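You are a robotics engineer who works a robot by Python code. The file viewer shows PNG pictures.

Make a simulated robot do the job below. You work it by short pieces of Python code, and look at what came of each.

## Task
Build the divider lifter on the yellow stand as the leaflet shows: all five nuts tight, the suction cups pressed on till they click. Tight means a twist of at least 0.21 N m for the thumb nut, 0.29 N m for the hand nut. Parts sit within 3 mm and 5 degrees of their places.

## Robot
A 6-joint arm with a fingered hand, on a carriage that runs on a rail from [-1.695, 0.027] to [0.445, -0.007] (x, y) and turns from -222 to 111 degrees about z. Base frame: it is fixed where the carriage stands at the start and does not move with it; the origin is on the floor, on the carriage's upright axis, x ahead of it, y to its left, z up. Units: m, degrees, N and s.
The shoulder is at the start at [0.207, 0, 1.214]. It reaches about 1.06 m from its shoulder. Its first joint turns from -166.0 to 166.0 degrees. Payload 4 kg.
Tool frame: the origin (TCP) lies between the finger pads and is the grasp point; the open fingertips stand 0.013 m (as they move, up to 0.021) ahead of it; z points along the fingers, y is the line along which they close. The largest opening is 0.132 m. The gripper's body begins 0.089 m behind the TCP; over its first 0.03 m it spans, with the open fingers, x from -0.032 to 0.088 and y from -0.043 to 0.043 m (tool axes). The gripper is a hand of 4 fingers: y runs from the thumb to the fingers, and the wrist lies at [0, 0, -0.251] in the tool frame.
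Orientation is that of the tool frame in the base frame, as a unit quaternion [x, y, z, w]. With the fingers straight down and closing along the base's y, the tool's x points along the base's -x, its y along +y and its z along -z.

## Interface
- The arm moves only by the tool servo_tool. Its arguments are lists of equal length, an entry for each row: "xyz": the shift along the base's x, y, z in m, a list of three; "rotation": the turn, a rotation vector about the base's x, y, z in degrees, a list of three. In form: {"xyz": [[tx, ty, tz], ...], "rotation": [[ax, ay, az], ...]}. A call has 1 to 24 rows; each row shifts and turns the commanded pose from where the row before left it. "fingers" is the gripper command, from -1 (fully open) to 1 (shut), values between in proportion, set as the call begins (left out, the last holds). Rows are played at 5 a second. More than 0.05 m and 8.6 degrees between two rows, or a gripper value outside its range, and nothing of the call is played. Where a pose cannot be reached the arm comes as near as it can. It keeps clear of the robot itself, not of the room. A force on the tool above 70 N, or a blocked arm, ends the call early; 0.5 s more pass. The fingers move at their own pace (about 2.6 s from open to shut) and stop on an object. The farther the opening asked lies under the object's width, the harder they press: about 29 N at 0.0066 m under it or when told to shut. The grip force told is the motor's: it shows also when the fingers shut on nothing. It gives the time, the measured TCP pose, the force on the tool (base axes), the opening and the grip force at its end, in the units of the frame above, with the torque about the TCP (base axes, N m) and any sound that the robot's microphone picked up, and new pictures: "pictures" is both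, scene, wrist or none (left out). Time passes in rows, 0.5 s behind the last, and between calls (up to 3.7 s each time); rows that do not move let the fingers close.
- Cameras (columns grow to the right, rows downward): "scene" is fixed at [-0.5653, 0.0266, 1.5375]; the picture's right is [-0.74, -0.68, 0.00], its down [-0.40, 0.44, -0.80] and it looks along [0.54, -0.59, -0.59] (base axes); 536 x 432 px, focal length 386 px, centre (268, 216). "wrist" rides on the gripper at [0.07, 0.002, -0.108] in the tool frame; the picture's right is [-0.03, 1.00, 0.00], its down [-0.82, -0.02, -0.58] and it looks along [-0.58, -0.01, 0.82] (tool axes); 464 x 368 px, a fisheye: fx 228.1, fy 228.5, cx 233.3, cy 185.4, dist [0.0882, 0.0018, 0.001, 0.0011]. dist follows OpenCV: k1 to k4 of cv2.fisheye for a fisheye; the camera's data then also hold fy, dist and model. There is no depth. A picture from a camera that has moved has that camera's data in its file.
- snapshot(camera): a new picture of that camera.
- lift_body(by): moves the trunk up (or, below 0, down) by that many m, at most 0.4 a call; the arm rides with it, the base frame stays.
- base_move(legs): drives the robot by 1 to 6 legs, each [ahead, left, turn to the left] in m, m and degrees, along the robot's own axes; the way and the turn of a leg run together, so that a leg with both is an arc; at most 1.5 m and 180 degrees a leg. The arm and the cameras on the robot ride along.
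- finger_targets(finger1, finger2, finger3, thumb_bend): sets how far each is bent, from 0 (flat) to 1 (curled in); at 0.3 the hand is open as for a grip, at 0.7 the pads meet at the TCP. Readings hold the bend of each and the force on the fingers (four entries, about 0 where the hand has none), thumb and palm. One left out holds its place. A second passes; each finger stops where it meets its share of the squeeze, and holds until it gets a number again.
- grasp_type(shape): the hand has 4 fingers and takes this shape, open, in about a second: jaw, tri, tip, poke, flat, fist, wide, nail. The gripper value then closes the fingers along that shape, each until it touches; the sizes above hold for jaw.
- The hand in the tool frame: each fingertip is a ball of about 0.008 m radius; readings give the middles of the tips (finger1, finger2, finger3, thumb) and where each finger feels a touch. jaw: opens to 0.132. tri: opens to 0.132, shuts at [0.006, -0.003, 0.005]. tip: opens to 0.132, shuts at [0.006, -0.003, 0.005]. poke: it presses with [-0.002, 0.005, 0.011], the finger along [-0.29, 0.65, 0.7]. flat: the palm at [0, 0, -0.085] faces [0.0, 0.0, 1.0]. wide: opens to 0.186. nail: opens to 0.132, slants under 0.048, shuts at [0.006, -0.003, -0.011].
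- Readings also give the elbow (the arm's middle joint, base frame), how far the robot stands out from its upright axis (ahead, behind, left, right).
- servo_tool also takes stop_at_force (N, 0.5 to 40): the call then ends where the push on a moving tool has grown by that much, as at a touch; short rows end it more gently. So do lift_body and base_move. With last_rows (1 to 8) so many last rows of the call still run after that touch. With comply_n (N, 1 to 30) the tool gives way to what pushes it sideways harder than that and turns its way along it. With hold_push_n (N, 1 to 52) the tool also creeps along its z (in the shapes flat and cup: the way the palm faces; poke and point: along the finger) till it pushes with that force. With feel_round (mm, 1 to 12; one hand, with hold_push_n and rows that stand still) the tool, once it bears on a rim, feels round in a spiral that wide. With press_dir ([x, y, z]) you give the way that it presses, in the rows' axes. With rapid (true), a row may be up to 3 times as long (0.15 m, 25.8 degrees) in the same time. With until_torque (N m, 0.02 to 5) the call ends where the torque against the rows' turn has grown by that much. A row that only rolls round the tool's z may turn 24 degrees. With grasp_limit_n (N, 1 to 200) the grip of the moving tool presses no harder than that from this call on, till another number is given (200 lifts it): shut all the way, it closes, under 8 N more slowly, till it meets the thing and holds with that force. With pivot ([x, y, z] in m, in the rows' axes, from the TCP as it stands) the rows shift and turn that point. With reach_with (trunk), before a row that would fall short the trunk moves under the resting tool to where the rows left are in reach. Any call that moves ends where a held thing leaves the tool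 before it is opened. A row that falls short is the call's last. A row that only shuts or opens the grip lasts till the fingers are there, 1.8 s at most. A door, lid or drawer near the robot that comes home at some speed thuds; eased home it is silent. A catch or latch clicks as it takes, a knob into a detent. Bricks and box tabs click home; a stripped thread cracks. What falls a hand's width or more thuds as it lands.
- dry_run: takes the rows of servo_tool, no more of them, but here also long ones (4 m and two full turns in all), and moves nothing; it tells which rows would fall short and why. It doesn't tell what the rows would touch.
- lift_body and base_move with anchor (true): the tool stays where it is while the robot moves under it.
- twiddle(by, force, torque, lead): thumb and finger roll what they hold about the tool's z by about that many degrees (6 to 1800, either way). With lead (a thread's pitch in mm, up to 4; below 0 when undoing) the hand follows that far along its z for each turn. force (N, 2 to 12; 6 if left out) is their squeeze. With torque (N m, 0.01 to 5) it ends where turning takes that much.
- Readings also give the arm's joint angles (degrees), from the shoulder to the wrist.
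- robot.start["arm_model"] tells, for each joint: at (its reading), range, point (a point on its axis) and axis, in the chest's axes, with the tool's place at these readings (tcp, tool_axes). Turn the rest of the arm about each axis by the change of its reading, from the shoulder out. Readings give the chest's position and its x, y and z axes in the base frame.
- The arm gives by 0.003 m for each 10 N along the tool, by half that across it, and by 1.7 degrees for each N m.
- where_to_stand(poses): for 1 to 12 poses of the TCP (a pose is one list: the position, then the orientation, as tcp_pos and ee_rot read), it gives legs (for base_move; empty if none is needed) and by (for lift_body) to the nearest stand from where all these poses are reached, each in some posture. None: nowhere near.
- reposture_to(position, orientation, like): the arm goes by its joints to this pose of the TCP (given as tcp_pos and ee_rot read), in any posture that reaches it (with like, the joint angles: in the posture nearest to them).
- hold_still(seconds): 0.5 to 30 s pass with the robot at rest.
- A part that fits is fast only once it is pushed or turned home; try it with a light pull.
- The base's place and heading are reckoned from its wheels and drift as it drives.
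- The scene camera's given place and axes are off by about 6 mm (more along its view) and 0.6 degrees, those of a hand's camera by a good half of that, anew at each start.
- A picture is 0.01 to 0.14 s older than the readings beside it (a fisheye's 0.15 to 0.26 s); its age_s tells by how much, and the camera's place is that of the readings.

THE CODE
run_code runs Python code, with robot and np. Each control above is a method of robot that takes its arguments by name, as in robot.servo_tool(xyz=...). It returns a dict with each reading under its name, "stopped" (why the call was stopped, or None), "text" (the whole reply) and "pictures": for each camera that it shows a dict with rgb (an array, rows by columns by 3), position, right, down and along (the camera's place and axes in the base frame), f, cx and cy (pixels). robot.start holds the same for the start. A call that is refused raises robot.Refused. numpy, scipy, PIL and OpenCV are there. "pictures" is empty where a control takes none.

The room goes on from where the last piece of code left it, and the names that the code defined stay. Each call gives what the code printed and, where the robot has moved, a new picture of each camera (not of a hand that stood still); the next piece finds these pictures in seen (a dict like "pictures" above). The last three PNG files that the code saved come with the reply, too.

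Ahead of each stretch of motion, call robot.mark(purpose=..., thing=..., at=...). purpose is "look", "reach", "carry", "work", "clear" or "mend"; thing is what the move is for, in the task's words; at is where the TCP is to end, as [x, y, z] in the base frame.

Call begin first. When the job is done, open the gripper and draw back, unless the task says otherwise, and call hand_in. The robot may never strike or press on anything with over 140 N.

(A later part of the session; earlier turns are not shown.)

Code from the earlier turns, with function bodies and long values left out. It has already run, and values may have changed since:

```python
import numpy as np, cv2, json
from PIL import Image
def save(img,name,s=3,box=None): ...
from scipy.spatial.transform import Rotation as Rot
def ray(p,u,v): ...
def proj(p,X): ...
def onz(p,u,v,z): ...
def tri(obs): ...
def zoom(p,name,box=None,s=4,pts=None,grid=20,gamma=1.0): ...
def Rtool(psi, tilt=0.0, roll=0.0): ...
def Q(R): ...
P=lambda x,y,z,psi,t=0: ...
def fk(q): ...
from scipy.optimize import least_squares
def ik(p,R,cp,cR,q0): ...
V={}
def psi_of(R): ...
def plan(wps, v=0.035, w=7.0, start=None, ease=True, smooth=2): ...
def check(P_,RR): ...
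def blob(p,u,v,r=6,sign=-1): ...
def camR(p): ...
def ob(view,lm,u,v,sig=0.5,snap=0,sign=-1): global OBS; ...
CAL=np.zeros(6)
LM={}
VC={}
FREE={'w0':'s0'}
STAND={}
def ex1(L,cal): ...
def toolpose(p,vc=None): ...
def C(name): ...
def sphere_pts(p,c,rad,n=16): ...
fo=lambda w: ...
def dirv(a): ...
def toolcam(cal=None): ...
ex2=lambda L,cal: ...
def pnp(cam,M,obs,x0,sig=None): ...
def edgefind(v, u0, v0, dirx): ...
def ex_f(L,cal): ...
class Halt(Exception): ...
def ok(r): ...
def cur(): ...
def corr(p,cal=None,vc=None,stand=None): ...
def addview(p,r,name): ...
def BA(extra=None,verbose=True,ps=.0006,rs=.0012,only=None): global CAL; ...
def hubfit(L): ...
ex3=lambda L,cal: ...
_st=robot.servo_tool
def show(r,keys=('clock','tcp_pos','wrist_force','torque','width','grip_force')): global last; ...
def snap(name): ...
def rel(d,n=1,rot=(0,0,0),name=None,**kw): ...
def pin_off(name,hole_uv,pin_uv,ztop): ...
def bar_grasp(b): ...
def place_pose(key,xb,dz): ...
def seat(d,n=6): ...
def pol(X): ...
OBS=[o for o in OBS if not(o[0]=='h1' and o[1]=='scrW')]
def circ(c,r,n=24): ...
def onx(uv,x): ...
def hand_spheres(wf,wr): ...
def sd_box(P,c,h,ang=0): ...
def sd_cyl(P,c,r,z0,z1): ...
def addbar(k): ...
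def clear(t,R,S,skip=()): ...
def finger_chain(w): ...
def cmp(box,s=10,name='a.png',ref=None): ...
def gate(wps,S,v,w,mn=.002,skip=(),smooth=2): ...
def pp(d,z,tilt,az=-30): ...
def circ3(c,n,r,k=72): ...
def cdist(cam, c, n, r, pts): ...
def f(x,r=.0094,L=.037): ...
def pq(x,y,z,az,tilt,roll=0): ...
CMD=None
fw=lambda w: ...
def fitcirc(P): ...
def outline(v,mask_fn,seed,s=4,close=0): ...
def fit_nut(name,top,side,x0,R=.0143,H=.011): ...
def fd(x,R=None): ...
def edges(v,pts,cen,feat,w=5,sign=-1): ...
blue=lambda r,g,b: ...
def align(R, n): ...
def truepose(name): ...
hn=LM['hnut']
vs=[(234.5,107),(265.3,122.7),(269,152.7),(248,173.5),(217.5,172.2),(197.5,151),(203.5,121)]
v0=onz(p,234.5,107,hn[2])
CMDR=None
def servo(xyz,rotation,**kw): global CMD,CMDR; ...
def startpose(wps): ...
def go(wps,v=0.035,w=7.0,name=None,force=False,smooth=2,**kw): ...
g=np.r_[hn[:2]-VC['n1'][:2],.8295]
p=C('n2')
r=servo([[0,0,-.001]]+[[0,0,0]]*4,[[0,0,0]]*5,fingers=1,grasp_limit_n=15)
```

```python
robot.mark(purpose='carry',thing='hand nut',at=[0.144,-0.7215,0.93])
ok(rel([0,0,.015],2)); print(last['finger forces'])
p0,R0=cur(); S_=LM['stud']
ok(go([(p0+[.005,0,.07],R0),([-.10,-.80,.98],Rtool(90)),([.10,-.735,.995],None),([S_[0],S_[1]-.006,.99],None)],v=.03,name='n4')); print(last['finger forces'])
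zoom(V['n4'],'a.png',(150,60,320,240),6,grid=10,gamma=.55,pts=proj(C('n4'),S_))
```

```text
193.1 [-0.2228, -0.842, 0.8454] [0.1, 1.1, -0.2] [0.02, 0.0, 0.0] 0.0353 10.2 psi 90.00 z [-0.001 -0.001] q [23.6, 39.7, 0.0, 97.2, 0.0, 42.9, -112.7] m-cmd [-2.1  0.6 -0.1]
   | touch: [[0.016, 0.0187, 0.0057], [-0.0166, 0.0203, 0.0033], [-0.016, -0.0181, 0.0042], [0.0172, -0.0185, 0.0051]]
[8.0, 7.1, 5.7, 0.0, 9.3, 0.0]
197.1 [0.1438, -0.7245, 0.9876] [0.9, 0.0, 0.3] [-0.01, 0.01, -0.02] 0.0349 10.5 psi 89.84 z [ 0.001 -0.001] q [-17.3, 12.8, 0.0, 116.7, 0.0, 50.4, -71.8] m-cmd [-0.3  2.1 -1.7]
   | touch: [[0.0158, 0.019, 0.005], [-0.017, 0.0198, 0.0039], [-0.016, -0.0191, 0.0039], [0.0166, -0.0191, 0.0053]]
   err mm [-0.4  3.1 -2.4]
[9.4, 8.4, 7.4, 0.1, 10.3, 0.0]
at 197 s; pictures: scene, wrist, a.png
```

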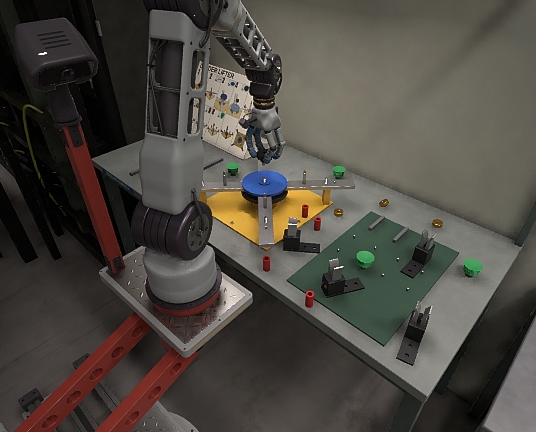

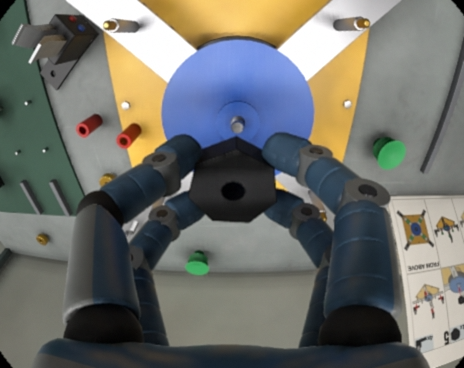

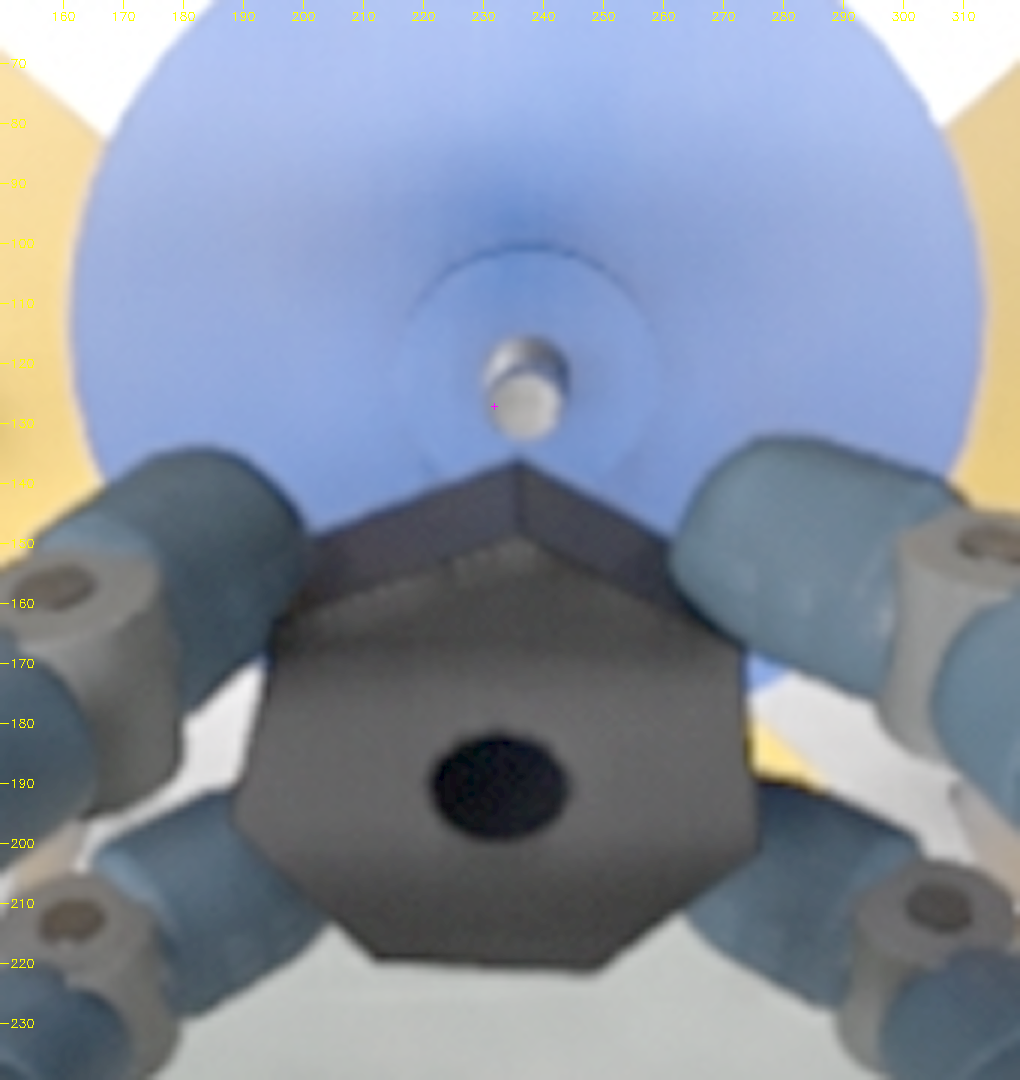

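```python
a=V['n4']; b=seen['wrist']; c=robot.snapshot(camera='wrist')['pictures']['wrist']
for q in (a,b,c): print(q['age_s'],q['position'],blob(q,236.5,127,8,1))
r=show(robot.hold_still(seconds=.5)); snap('n5'); print(V['n5']['position'],blob(V['n5'],235,127,8,1))
zoom(V['n5'],'a.png',(150,60,320,240),6,grid=10,gamma=.55,pts=proj(C('n5'),S_))
```

```text
0.207 [ 0.1464 -0.6542  1.0965] [238.1761 127.7295]
0.207 [ 0.1477 -0.6544  1.0971] [238.164  127.7494]
0.207 [ 0.1477 -0.6544  1.0971] [238.1712 127.7582]
197.6 [0.1434, -0.7246, 0.9878] [-0.2, 0.9, -0.9] [-0.03, 0.01, 0.02] 0.0349 10.5 psi 90.00 z [ 0.001 -0.001] q [-17.2, 12.8, 0.0, 116.7, 0.2, 50.4, -72.0] m-cmd [-0.7  2.  -1.5]
   | mean force: [-0.17, 0.34, -0.25]
   | touch: [[0.0163, 0.019, 0.0043], [-0.0171, 0.0201, 0.0042], [-0.0159, -0.019, 0.0046], [0.0163, -0.0196, 0.005]]
[ 0.1459 -0.6541  1.0969] [232.6914 128.0008]
at 198 s; pictures: scene, wrist, a.png
```

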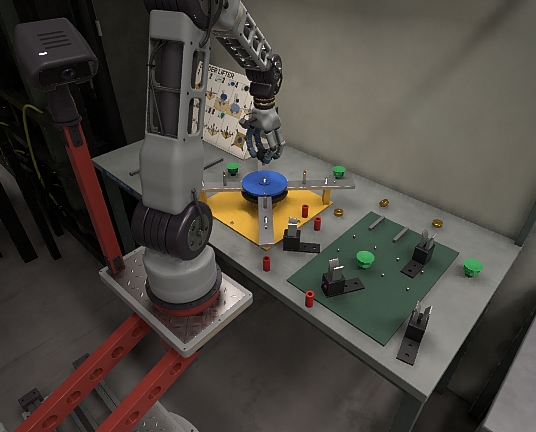

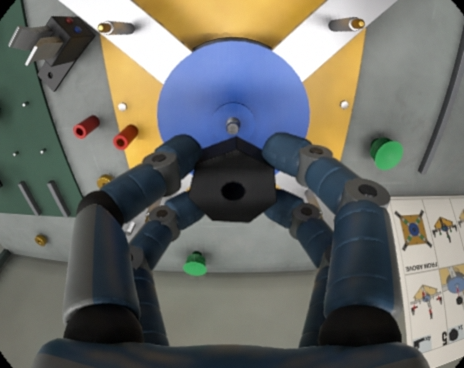

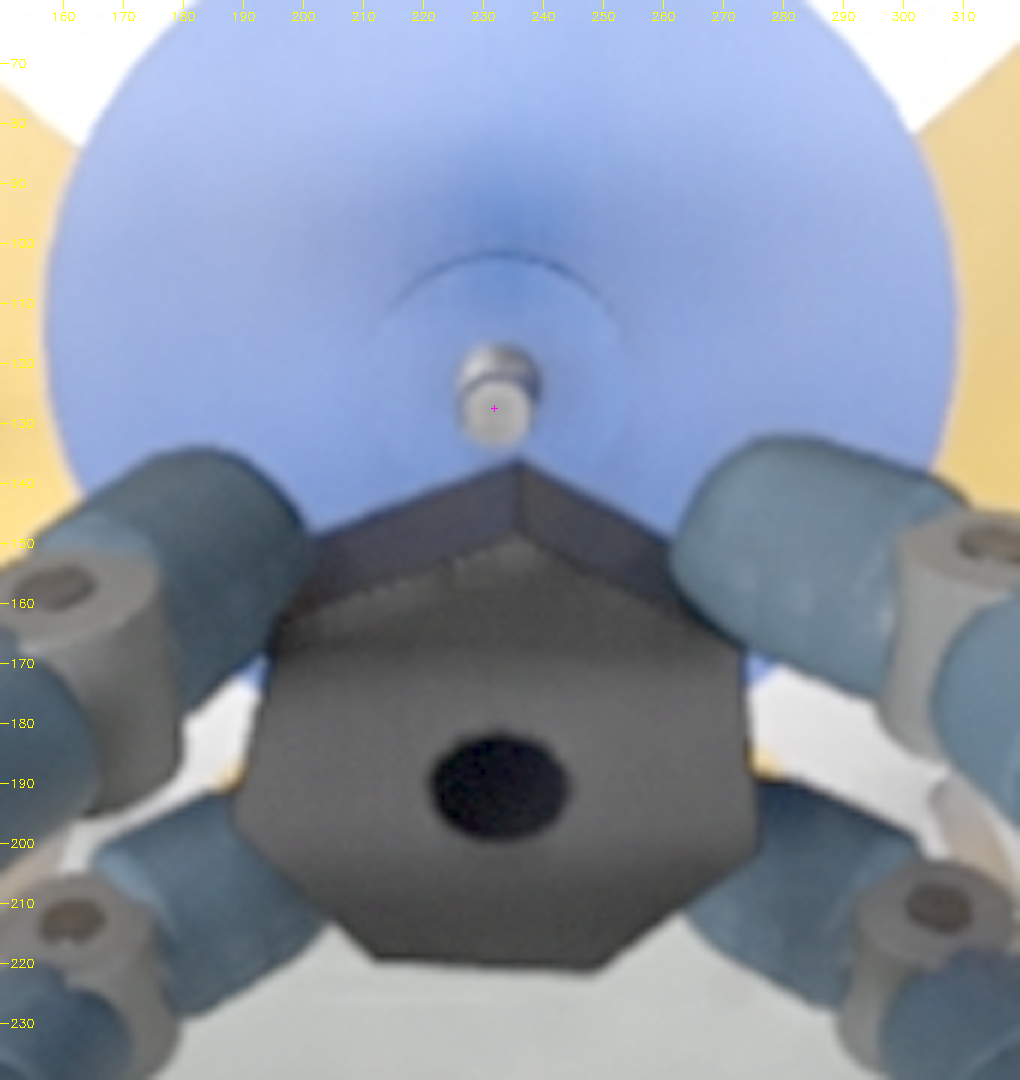

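```python
OLD=set(V)-{'n5'}
import inspect
def BA(extra=None,verbose=None,only=None,rs=.0012):
    global CAL
    cnt={}
    for o in OBS: cnt[o[1]]=cnt.get(o[1],0)+1
    lms=sorted(l for l in cnt if cnt[l]>1); vs=sorted({o[0] for o in OBS}); ss=sorted(set(FREE.values()))
    for l in lms:
        if l not in LM: LM[l]=tri([(C(o[0]),o[2],o[3]) for o in OBS if o[1]==l])[0]
    x0=np.r_[CAL,np.concatenate([LM[l] for l in lms]),np.concatenate([VC.get(v,np.zeros(6)) for v in vs]),np.concatenate([STAND.get(s,np.zeros(3)) for s in ss])]
    by={v:[o for o in OBS if o[0]==v and o[1] in lms] for v in vs}
    def un(x):
        n=6+3*len(lms); m=n+6*len(vs)
        return x[:6],dict(zip(lms,x[6:n].reshape(-1,3))),dict(zip(vs,x[n:m].reshape(-1,6))),dict(zip(ss,x[m:].reshape(-1,3)))
    cache={}
    def vres(v,cal,vc,sd,X):
        key=np.r_[cal,vc,sd if sd is not None else [],X.ravel()].tobytes(); c=cache.setdefault(v,{})
        if key not in c:
            if len(c)>400: c.clear()
            c[key]=proj(corr(V[v],cal,vc,sd),X)-np.array([o[2:4] for o in by[v]])
        return c[key]
    def f(x,det=False):
        cal,L,vc,sd=un(x); res=[cal[:3]/.003,cal[3:]/.005]; D={}
        for v in vs:
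            sc=V[v].get('model')!='fisheye'
            res+=[vc[v][:3]/(.008 if sc else .0011 if v in OLD else .0004),vc[v][3:]/(.01 if sc else rs*(1.5 if v in OLD else 1))]
            if not by[v]: continue
            e=vres(v,cal,vc[v],sd.get(FREE.get(v)),np.array([L[o[1]] for o in by[v]]))
            if det: D[v]={o[1]:np.round(k,1).tolist() for o,k in zip(by[v],e) if np.abs(k).max()>verbose}
            res.append((e/np.array([o[4] for o in by[v]])[:,None]).ravel())
        for s in ss: res.append(sd[s]/[.02,.02,.03])
        if extra: res.append(np.array(extra(L,cal)))
        return D if det else np.concatenate(res)
    r=least_squares(f,x0,x_scale=.001,loss='soft_l1',f_scale=2.5,max_nfev=8)
    cal,L,vc,sd=un(r.x); CAL=cal.copy(); LM.update(L); VC.update(vc); STAND.update(sd)
    sg=np.sqrt(np.diag(np.linalg.inv(r.jac.T@r.jac)))
    print('cal mm',CAL[:3]*1e3,'deg',np.degrees(CAL[3:]),'cost %.1f'%r.cost)
    if verbose:
        for v,d in f(r.x,True).items():
            if d or v not in OLD: print(v,np.round(vc[v][:3]*1e3,1),d)
    for i,l in enumerate(lms):
        if only and l.startswith(only): print(l,L[l],np.round(sg[6+3*i:9+3*i]*1e3,1))
def go(wps,v=0.035,w=7.0,name=None,force=False,smooth=2,**kw):
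    xyz,rot,P_,RR=plan(wps,v,w,smooth=smooth,start=startpose(list(wps)))
    bad,q=check(P_,RR)
    if bad and not force:
        print('NOT PLAYED',bad[0],bad[-1]); raise Halt('unreachable')
    if name: xyz=np.vstack([xyz,[0,0,0]]); rot=np.vstack([rot,[0,0,0]])
    n=len(xyz); k=int(np.ceil(n/24)); idx=np.array_split(np.arange(n),k)
    for j,i in enumerate(idx):
        r=servo(xyz[i].tolist(),rot[i].tolist(),**kw)
        if r['stopped']: break
    show(r); print('   err mm',np.round((np.array(r['tcp_pos'])-P_[-1])*1000,1))
    if name: snap(name)
    return r
def rel(d,n=1,rot=(0,0,0),name=None,**kw):
    z=[[0,0,0]] if name and np.any(d) else []
    r=servo([(np.array(d,float)/n).tolist()]*n+z,[(np.array(rot,float)/n).tolist()]*n+z,**kw); show(r)
    if name: snap(name)
    return r
ob('n5','stud',232,128,.3); ob('n5','scrW',121.3,106.3,.5); ob('n5','scrE',343.7,104.3,.5); ob('n5','sl1',119.5,143.3,.6); ob('n5','sl2',78.5,131.3,.6)
ob('n2','hnut',231.3,191.3,.4)
BA(ex3,1.2,only=('st','hn')); hc,ha,ra,rb,_=hubfit(LM); print(hc,ha)
tc=toolcam()
Rn=fitcirc([onz(C('n2'),*uv,LM['hnut'][2]) for uv in [(232,150),(270,168),(274,200.5),(249.3,221.3),(212.5,221),(187.3,198.5),(193.3,165.3)]])[1]; print('R',Rn)
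HM={i:[Rn*np.cos(2*np.pi*i/7),Rn*np.sin(2*np.pi*i/7),0] for i in range(7)}; HM['c']=[0,0,0]; HM['b']=[Rn,0,.015]
o=dict(enumerate([(236,148.7),(273.5,168),(276,200.5),(248.5,221),(212,219.7),(188,196),(195,163)])); o['c']=(232.6,190.5); o['b']=(236,135.7)
xn,e=pnp(tc,HM,o,[0,0,0,0,0,0]); print(xn[:3],np.degrees(xn[3:]),np.round(e,1))
```

```text
cal mm [3.0829 0.9557 4.7649] deg [ 0.124   0.055  -0.0064] cost 60.6
n5 [ 0.   0.1 -0.2] {'sl1': [-0.1, -1.4]}
hnut [-0.2223 -0.8426  0.832 ] [0.7 1.1 1.6]
stud [ 0.1443 -0.722   0.9059] [0.4 0.5 0.6]
[ 0.1443 -0.7219  0.8788] -0.7922044956824374
R 0.026277282382099656
[-0.0024 -0.0001 -0.0011] [-0.2172  1.4533  5.0154] [-0.  -0.3  0.2 -0.1 -0.1  0.2  0.   0.2  0.1 -0.4 -0.2 -0.   0.1  0.3  0.1 -0.1 -0.1  0.2]
at 198 s; pictures: none, as the robot has not moved
```

```python
nn=Rot.from_rotvec(xn[3:]).apply([0,0,1]); nb=xn[:3]+.028*nn
Rn_=align(Rtool(90),nn*[.7,.7,1]); S_=LM['stud']; t=S_+[0,0,.004]-Rn_@nb; print(t)
ok(go([(t,Rn_)],v=.014,name='n6'))
p=C('n6')
def crop(name,X,fn,h=13,s=14,gamma=1.):
    q=proj(C(name),X); zoom(V[name],fn,(q[0]-h,q[1]-h,q[0]+h,q[1]+h),s,pts=q,grid=5,gamma=gamma)
    return np.array(Image.open(fn))
def crops(name,Xs,fn='a.png',h=13,s=14,gamma=1.):
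    ims=[crop(name,X,'_t.png',h,s,gamma) for X in Xs]; H=max(i.shape[0] for i in ims)
    Image.fromarray(np.hstack([np.pad(i,((0,H-i.shape[0]),(0,4),(0,0))) for i in ims])).save(fn)
    import os; os.remove('_t.png')
    print(np.round([proj(C(name),X) for X in Xs],1).tolist())
crops('n6',[LM['scrW'],LM['scrE']])
t_,R_=truepose('n6'); print('bore-stud',(t_+R_@nb-S_)*1e3)
```

```text
[ 0.1443 -0.7198  0.9367]
199.5 [0.1444, -0.7201, 0.937] [0.3, 0.2, -0.4] [-0.02, -0.01, -0.01] 0.0349 10.5 psi 89.84 z [-0.006 -0.014] q [-17.8, 16.3, 0.0, 121.2, -0.9, 41.6, -70.6] m-cmd [-0.2  0.5 -0.3]
   | touch: [[0.0154, 0.0187, 0.0051], [-0.0174, 0.02, 0.0042], [-0.0167, -0.019, 0.0049], [0.0168, -0.0191, 0.0045]]
   err mm [ 0.1 -0.3  0.3]
[[105.2, 120.6], [362.8, 118.3]]
bore-stud [ 0.7634 -0.4915  4.8612]
at 199 s; pictures: scene, wrist, a.png
```

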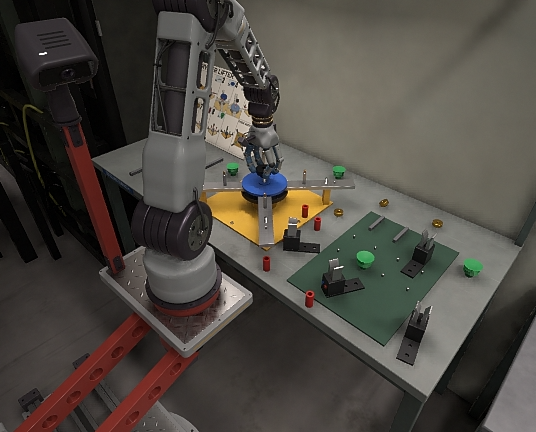

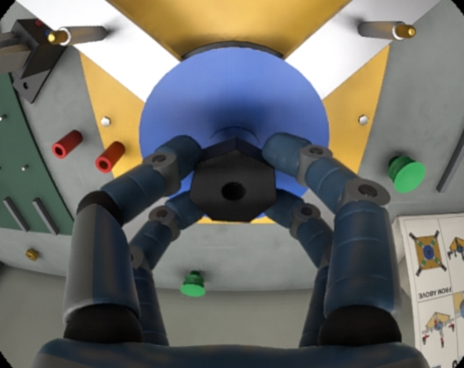

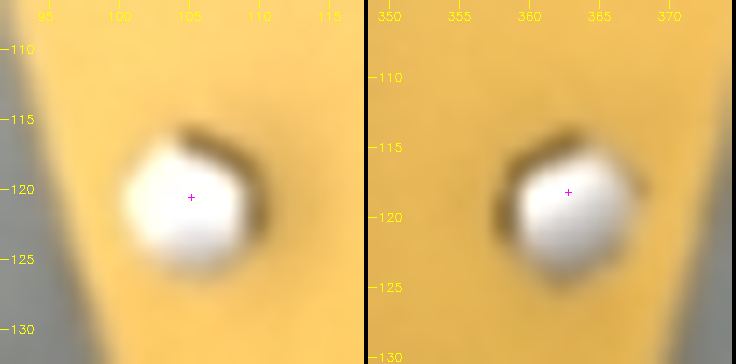

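```python
r=servo([[-.0003,-.0003,-.002]]+[[0,0,-.0015]]*8,[[0,0,0]]*9,stop_at_force=4); show(r); snap('n7')
t_,R_=truepose('n7'); print('bore-stud',(t_+R_@nb-S_)*1e3,last['finger forces'])
zoom(V['n7'],'a.png',(150,110,320,240),6,grid=10,gamma=.55)
```

```text
202.3 [0.1434, -0.7213, 0.924] [-1.3, -2.9, -2.3] [0.0, -0.02, 0.02] 0.0344 11.1 psi 89.84 z [-0.006 -0.014] q [-17.6, 17.7, 0.0, 121.8, -0.9, 39.8, -70.7] m-cmd [-0.1  0.3  0. ]
   | touch: [[0.0161, 0.0191, 0.0057], [-0.0171, 0.0207, 0.0046], [-0.0167, -0.0204, 0.0036], [0.017, -0.0195, 0.0049]]
   | stopped in row 9: the force on the tool changed by as much as was asked; the commanded pose now lies on the row's line, as far along as the tool got
bore-stud [-0.3968 -2.003  -8.2315] [9.2, 9.2, 8.5, 0.1, 11.0, 0.0]
at 202 s; pictures: scene, wrist, a.png
```

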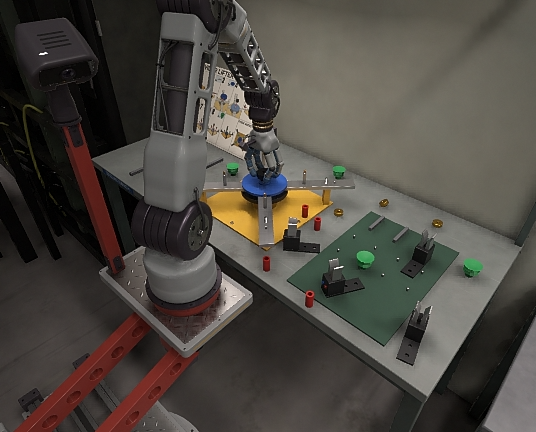

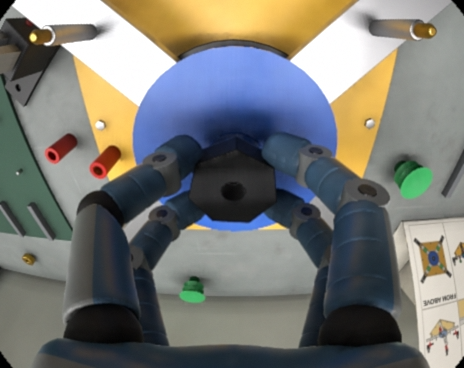

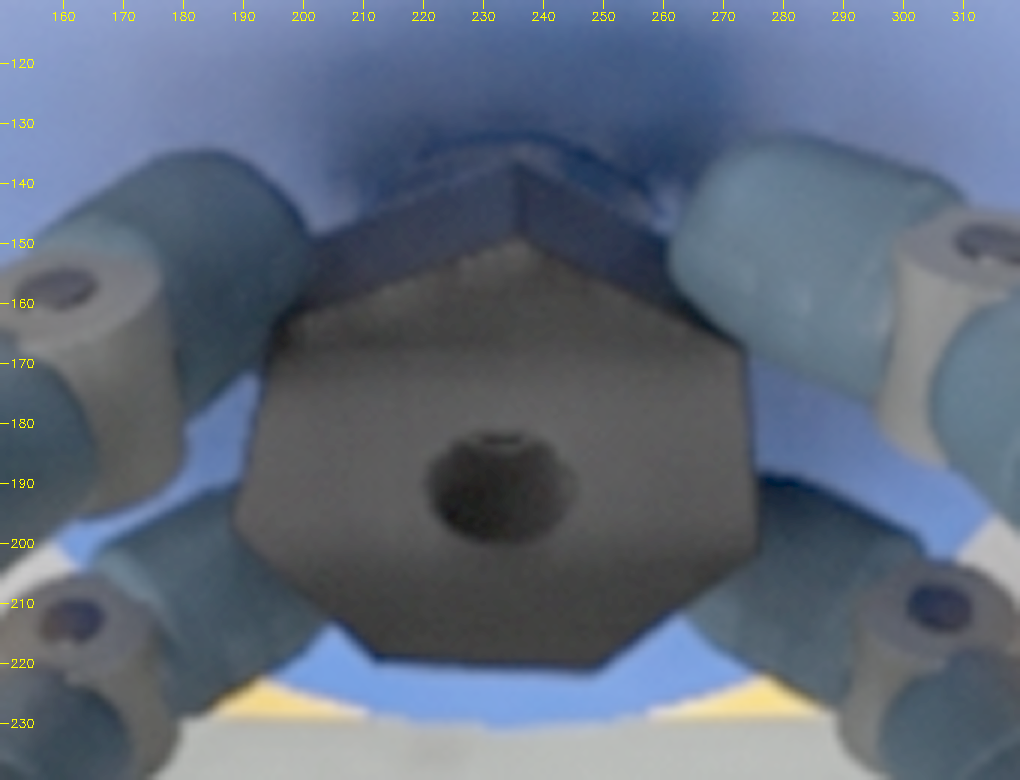

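```python
robot.mark(purpose='work',thing='hand nut',at=[0.1435,-0.722,0.918])
r=robot.twiddle(by=180,force=8,torque=0.36,lead=2.0); CMD=None; CMDR=None; show(r); print(r['text']); snap('n8')
zoom(V['n8'],'a.png',(150,110,320,240),6,grid=10,gamma=.55)
```

```text
211.1 [0.1437, -0.7216, 0.9235] [0.2, 0.2, -0.4] [0.0, 0.0, 0.01] 0.0462 0.0 psi -89.92 z [-0.004 -0.018] q [-17.6, 17.8, 0.0, 121.8, -0.8, 39.6, 109.1] m-cmd None
   | mean force: [-0.12, -1.23, -0.12]
   | fingers rolled: 180.0
   | strokes: 2
clock: 211.1
tcp_pos: [0.1437, -0.7216, 0.9235]
ee_rot: [0.708, -0.707, 0.005, 0.008]
wrist_force: [0.2, 0.2, -0.4]
mean force: [-0.12, -1.23, -0.12]
torque: [0.0, 0.0, 0.01]
width: 0.0462
grip_force: 0.0
shape: tip
bend: [0.56, 0.56, 0.56, 0.56]
finger forces: [0.0, 0.1, 0.1, 0.0, 0.0, 0.0]
fingertips: [[0.018, 0.0318, 0.0048], [-0.0185, 0.0321, 0.0054], [-0.0175, -0.0302, 0.0047], [0.0195, -0.0316, 0.0057]]
joint angles: [-17.6, 17.8, 0.0, 121.8, -0.8, 39.6, 109.1]
elbow: [0.0601, -0.4575, 1.435]
trunk travel left (down, up): [-0.359, 0.269]
robot x, y, heading: [-0.0012, -0.0017, -88.6]
stands out: [0.816, 0.3, 0.679, 1.928]
chest position: [0.0039, -0.2982, 1.0439]
chest axes: [[0.0159, -0.9999, 0.0], [0.9999, 0.0159, 0.0], [0.0, 0.0, 1.0]]
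fingers rolled: 180.0
strokes: 2
at 211 s; pictures: scene, wrist, a.png
```

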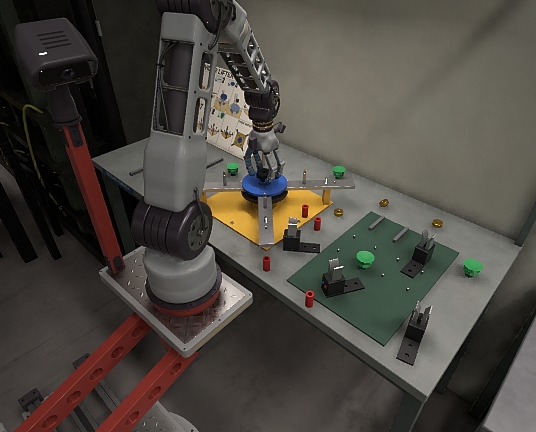

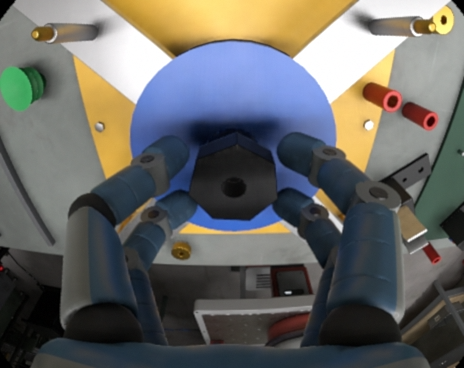

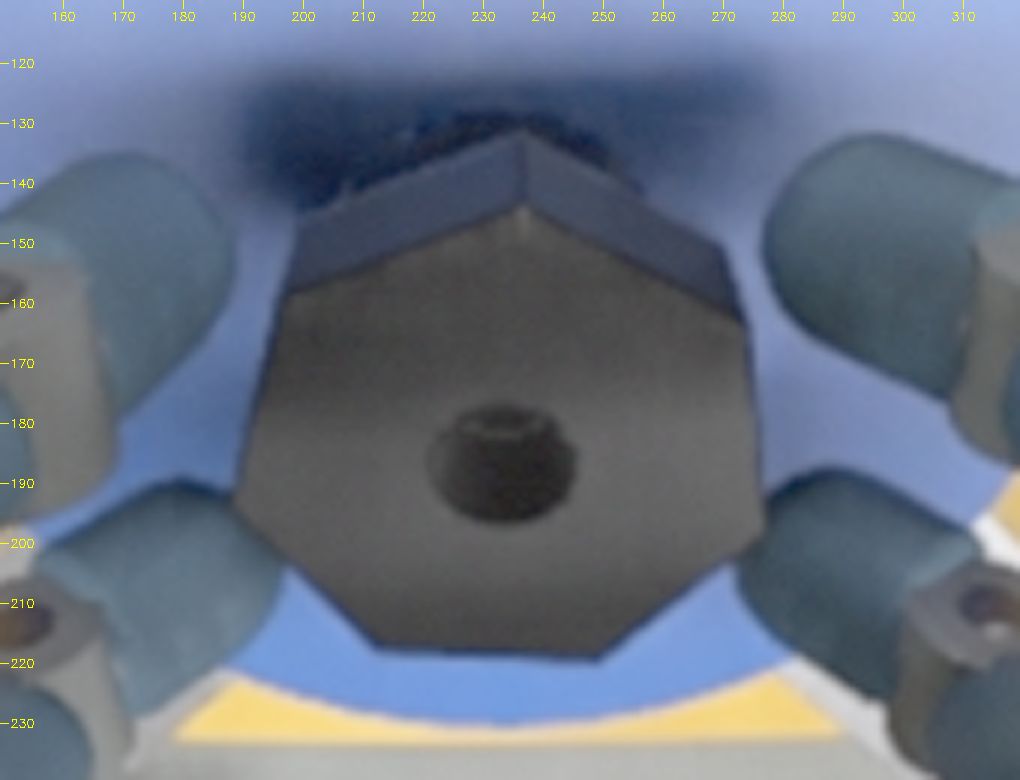

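```python
def hn_pose(name,vs,c,b):
    o=dict(enumerate(vs)); o['c']=c; o['b']=b
    x,e=pnp(toolcam(),HM,o,[0,0,0,0,0,0]); t_,R_=truepose(name); print(x[:3],np.degrees(x[3:]),np.abs(e).max(),'world',t_+R_@x[:3],'axis',R_@Rot.from_rotvec(x[3:]).apply([0,0,1])); return x
hn_pose('n7',[(235.7,149.3),(274,168),(276.3,200.3),(248.7,221),(212,219.3),(188,196.3),(195,163.3)],(233.2,190.7),(235.7,136.5))
hn_pose('n8',[(236.7,143.3),(274,163),(277.3,197.5),(249.2,219.5),(212,217.7),(188.3,193.3),(196.5,158.3)],(233.3,186.7),(236.7,130.8))
zoom(V['n7'],'a.png',(215,170,250,205),16,grid=5,gamma=.45)
zoom(V['n8'],'b.png',(215,166,250,201),16,grid=5,gamma=.45)
cmp((240,165,290,205),12,'c.png',ref=seen['scene']['rgb'])
```

```text
[-0.0026 -0.     -0.0011] [-0.0917  1.996   4.83  ] 0.5418235996045837 world [ 0.1439 -0.7243  0.9257] axis [-0.0013  0.0172 -0.9999]
[-0.      0.0004 -0.0009] [ 0.2484 -1.103   5.131 ] 1.23149053548957 world [ 0.1432 -0.7213  0.9239] axis [ 0.0022  0.0024 -1.    ]
at 211 s; pictures: a.png, b.png, c.png
```

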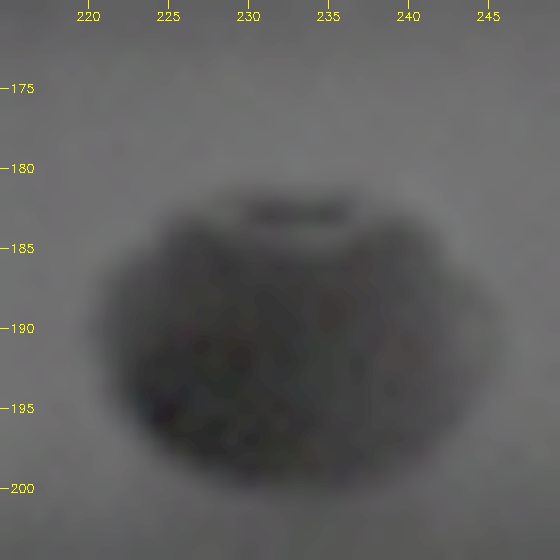

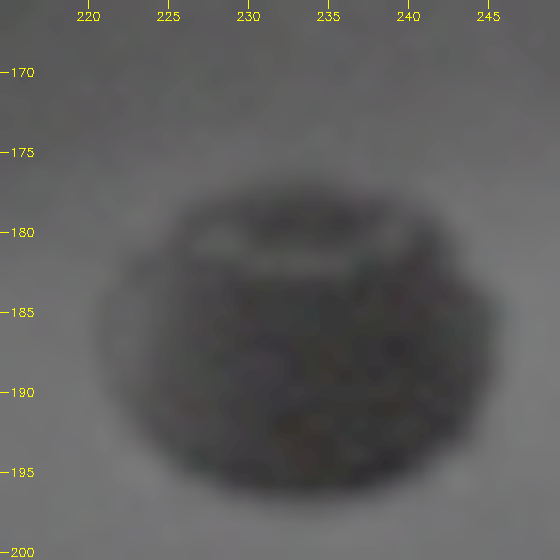

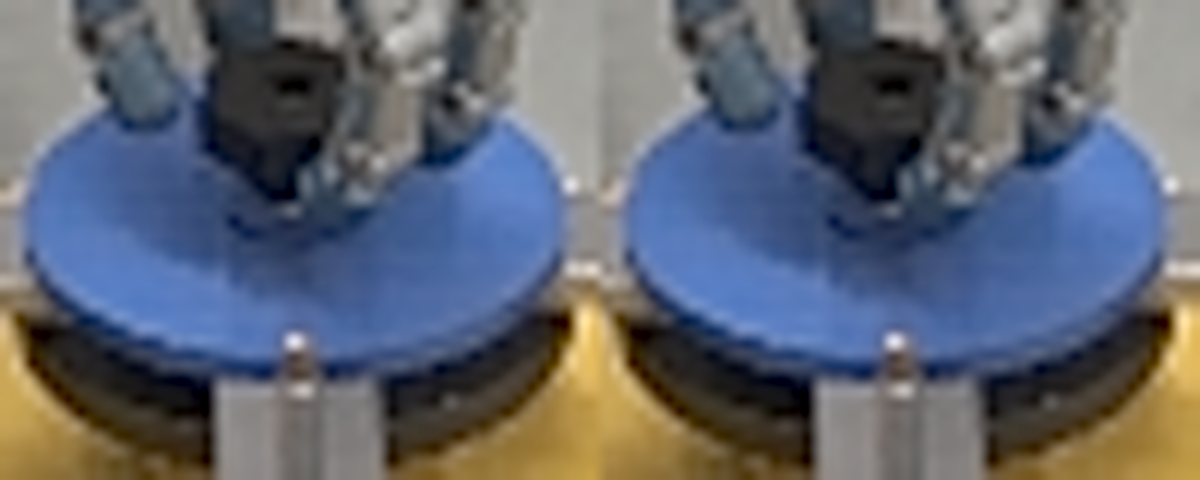

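```python
r=robot.twiddle(by=1260,force=8,torque=0.38,lead=3.0); CMD=None; CMDR=None; show(r); snap('n9')
zoom(V['n9'],'a.png',(150,110,320,240),6,grid=10,gamma=.55)
```

```text
281.3 [0.1441, -0.7225, 0.914] [-0.3, 0.5, 0.6] [0.0, 0.0, 0.02] 0.0448 0.1 psi -129.95 z [-0.005 -0.004] q [-17.5, 19.1, 0.0, 121.5, -0.6, 39.2, 148.8] m-cmd None
   | mean force: [-0.2, 0.06, 0.11]
   | fingers rolled: 1120.0
   | strokes: 7
at 281 s; pictures: scene, wrist, a.png
```

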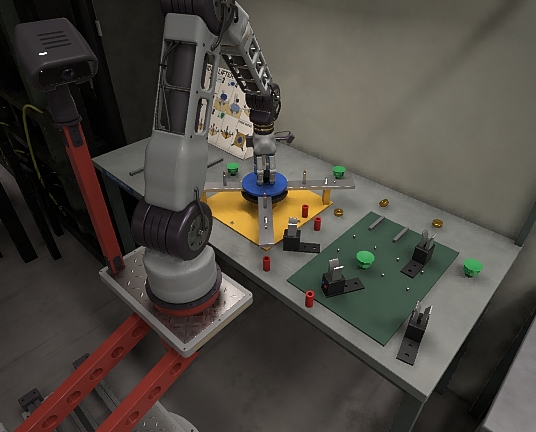

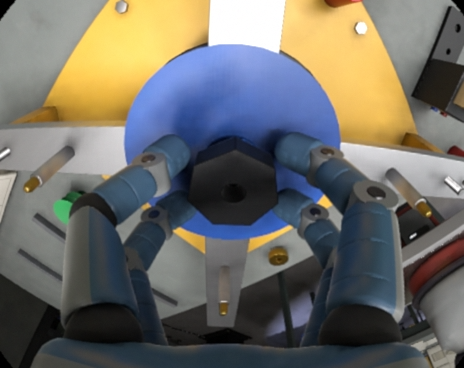

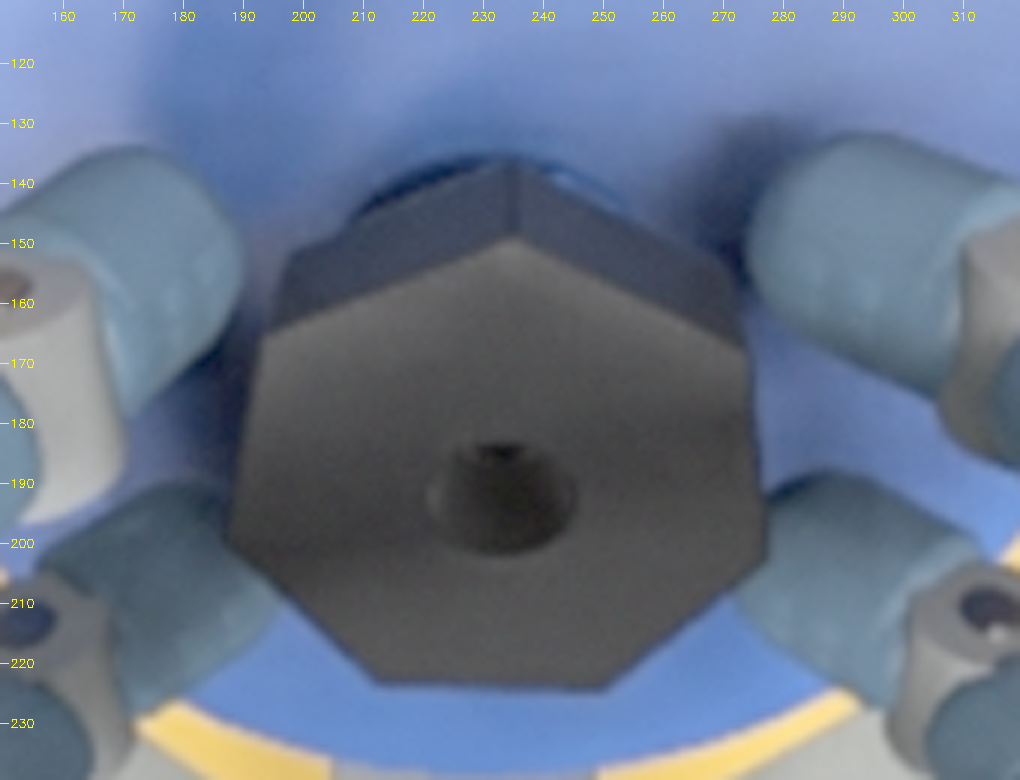

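```python
print(last['text'])
hn_pose('n9',[(235,149),(274.3,168.3),(277.5,202.5),(250,224.5),(212.3,223.5),(186.5,199.3),(193.3,165.2)],(233.3,192.5),(235,135.8))
zoom(V['n9'],'a.png',(215,172,250,207),16,grid=5,gamma=.4)
cmp((240,165,290,205),12,'c.png',ref=seen['scene']['rgb'])
```

```text
clock: 281.3
tcp_pos: [0.1441, -0.7225, 0.914]
ee_rot: [-0.423, 0.906, -0.001, -0.003]
wrist_force: [-0.3, 0.5, 0.6]
mean force: [-0.2, 0.06, 0.11]
torque: [0.0, 0.0, 0.02]
width: 0.0448
grip_force: 0.1
shape: tip
bend: [0.56, 0.56, 0.56, 0.57]
finger forces: [0.1, 0.0, 0.1, 0.0, 0.1, 0.0]
fingertips: [[0.0181, 0.031, 0.0051], [-0.017, 0.0311, 0.0045], [-0.0175, -0.0302, 0.0047], [0.0195, -0.0303, 0.0046]]
joint angles: [-17.5, 19.1, 0.0, 121.5, -0.6, 39.2, 148.8]
elbow: [0.0605, -0.466, 1.4304]
trunk travel left (down, up): [-0.359, 0.269]
robot x, y, heading: [-0.0012, -0.0017, -88.6]
stands out: [0.801, 0.3, 0.679, 1.928]
chest position: [0.0039, -0.2982, 1.0439]
chest axes: [[0.0159, -0.9999, 0.0], [0.9999, 0.0159, 0.0], [0.0, 0.0, 1.0]]
fingers rolled: 1120.0
strokes: 7
[-0.0009  0.     -0.0052] [0.1013 0.1795 3.8311] 0.5345896887442905 world [ 0.1446 -0.721   0.9194] axis [-0.007  -0.0076 -0.9999]
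at 281 s; pictures: a.png, c.png
```

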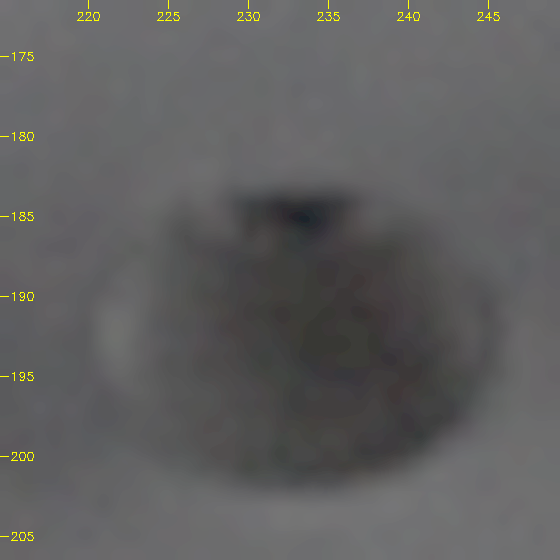

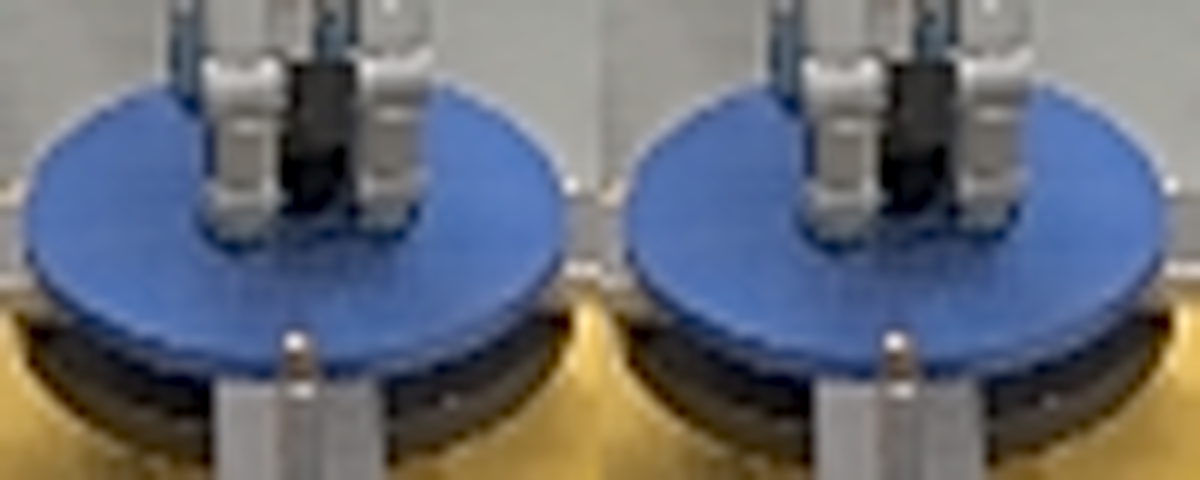

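```python
r=robot.twiddle(by=720,force=8,torque=0.38,lead=1.5); CMD=None; CMDR=None; show(r); snap('n10')
zoom(V['n10'],'a.png',(150,110,320,240),6,grid=10,gamma=.55)
```

```text
306.4 [0.1429, -0.7224, 0.9132] [-0.6, 0.1, 0.7] [-0.03, -0.03, 0.04] 0.0443 0.0 psi -80.35 z [-0.004  0.001] q [-17.3, 19.4, 0.0, 121.4, -0.3, 39.3, 98.8] m-cmd None
   | mean force: [0.04, 0.21, 0.25]
   | fingers rolled: 141.0
   | strokes: 3
   | stopped: the twist at the wrist rose to the torque asked for
at 306 s; pictures: scene, wrist, a.png
```

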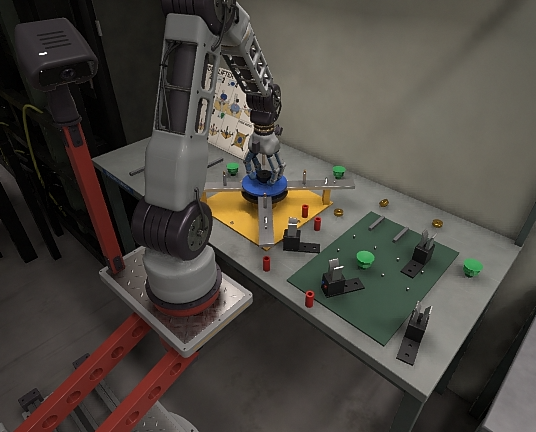

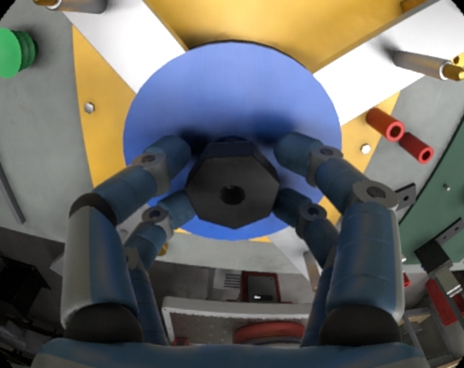

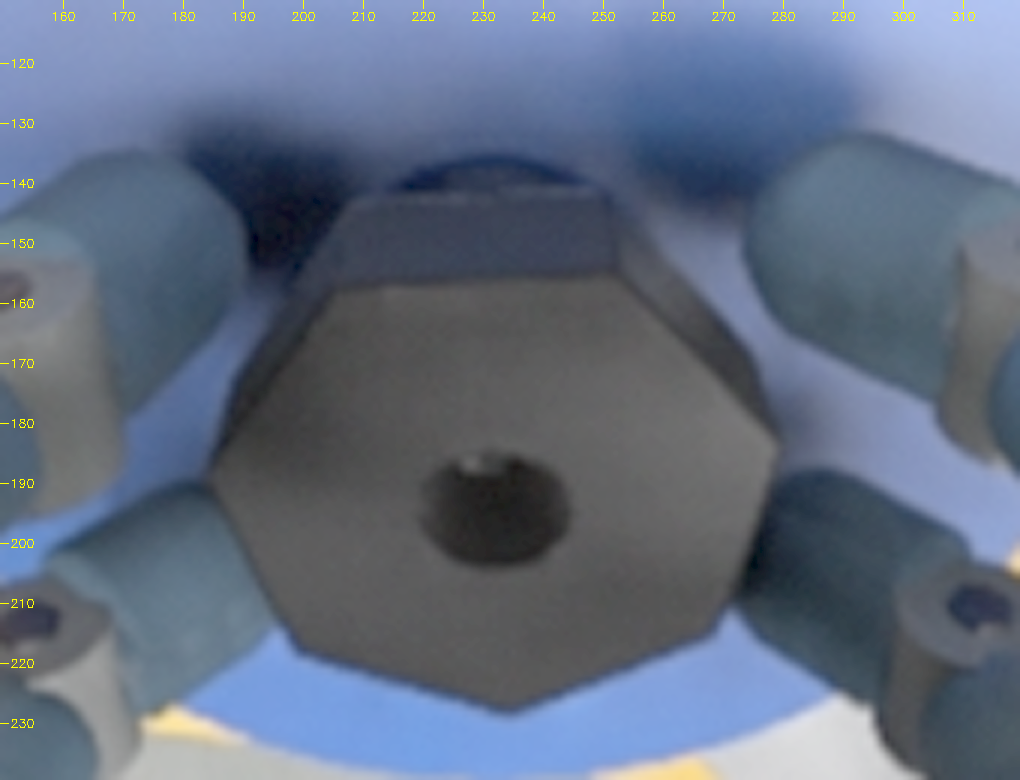

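```python
ok(rel([0,0,0],4,fingers=1,grasp_limit_n=14)); print(last['finger forces'],last['torque'])
r=servo([[0,0,0]]*10,[[0,0,-1.0]]*10,until_torque=0.34); show(r); print(r['text']); snap('n11')
zoom(V['n11'],'a.png',(150,110,320,240),6,grid=10,gamma=.55)
```

```text
307.9 [0.1435, -0.7231, 0.9124] [0.1, 0.3, 0.1] [0.01, -0.02, 0.09] 0.0334 14.2 psi -80.18 z [-0.004  0.001] q [-17.3, 19.5, 0.0, 121.4, -0.3, 39.2, 98.7] m-cmd [ 0.6 -0.7 -0.8]
   | mean force: [0.38, 0.17, -0.15]
   | touch: [[0.0163, 0.0191, 0.0049], [-0.0169, 0.0181, 0.0049], [-0.016, -0.0183, 0.0039], [0.0173, -0.0188, 0.005]]
[12.0, 12.0, 11.0, 0.0, 13.2, 0.0] [0.01, -0.02, 0.09]
309.4 [0.1437, -0.7231, 0.9123] [-0.7, 0.6, -0.8] [0.04, -0.02, 0.28] 0.0334 14.4 psi -82.30 z [-0.004  0.001] q [-17.3, 19.5, 0.0, 121.4, -0.3, 39.2, 100.8] m-cmd [ 0.4 -0.5  0. ]
   | touch: [[0.0155, 0.0188, 0.0044], [-0.0171, 0.02, 0.0057], [-0.016, -0.0188, 0.0045], [0.0169, -0.0186, 0.005]]
   | stopped in row 4: the torque grew by the amount asked; the commanded pose is now the measured one
clock: 309.4
tcp_pos: [0.1437, -0.7231, 0.9123]
ee_rot: [0.753, -0.658, -0.002, 0.001]
wrist_force: [-0.7, 0.6, -0.8]
torque: [0.04, -0.02, 0.28]
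width: 0.0334
grip_force: 14.4
shape: tip
bend: [0.61, 0.6, 0.61, 0.6]
finger forces: [13.2, 12.9, 12.6, 0.0, 12.8, 0.0]
fingertips: [[0.0184, 0.0228, 0.0052], [-0.0178, 0.0235, 0.0046], [-0.0178, -0.0243, 0.0044], [0.0185, -0.0242, 0.0053]]
touch: [[0.0155, 0.0188, 0.0044], [-0.0171, 0.02, 0.0057], [-0.016, -0.0188, 0.0045], [0.0169, -0.0186, 0.005]]
joint angles: [-17.3, 19.5, 0.0, 121.4, -0.3, 39.2, 100.8]
elbow: [0.0594, -0.469, 1.4307]
joints allow a turn about the tool's z of: [70.0, -270.0]
trunk travel left (down, up): [-0.359, 0.269]
robot x, y, heading: [-0.0012, -0.0017, -88.6]
stands out: [0.821, 0.3, 0.679, 1.928]
chest position: [0.0039, -0.2982, 1.0439]
chest axes: [[0.0159, -0.9999, 0.0], [0.9999, 0.0159, 0.0], [0.0, 0.0, 1.0]]
stopped in row 4: the torque grew by the amount asked; the commanded pose is now the measured one
at 309 s; pictures: scene, wrist, a.png
```

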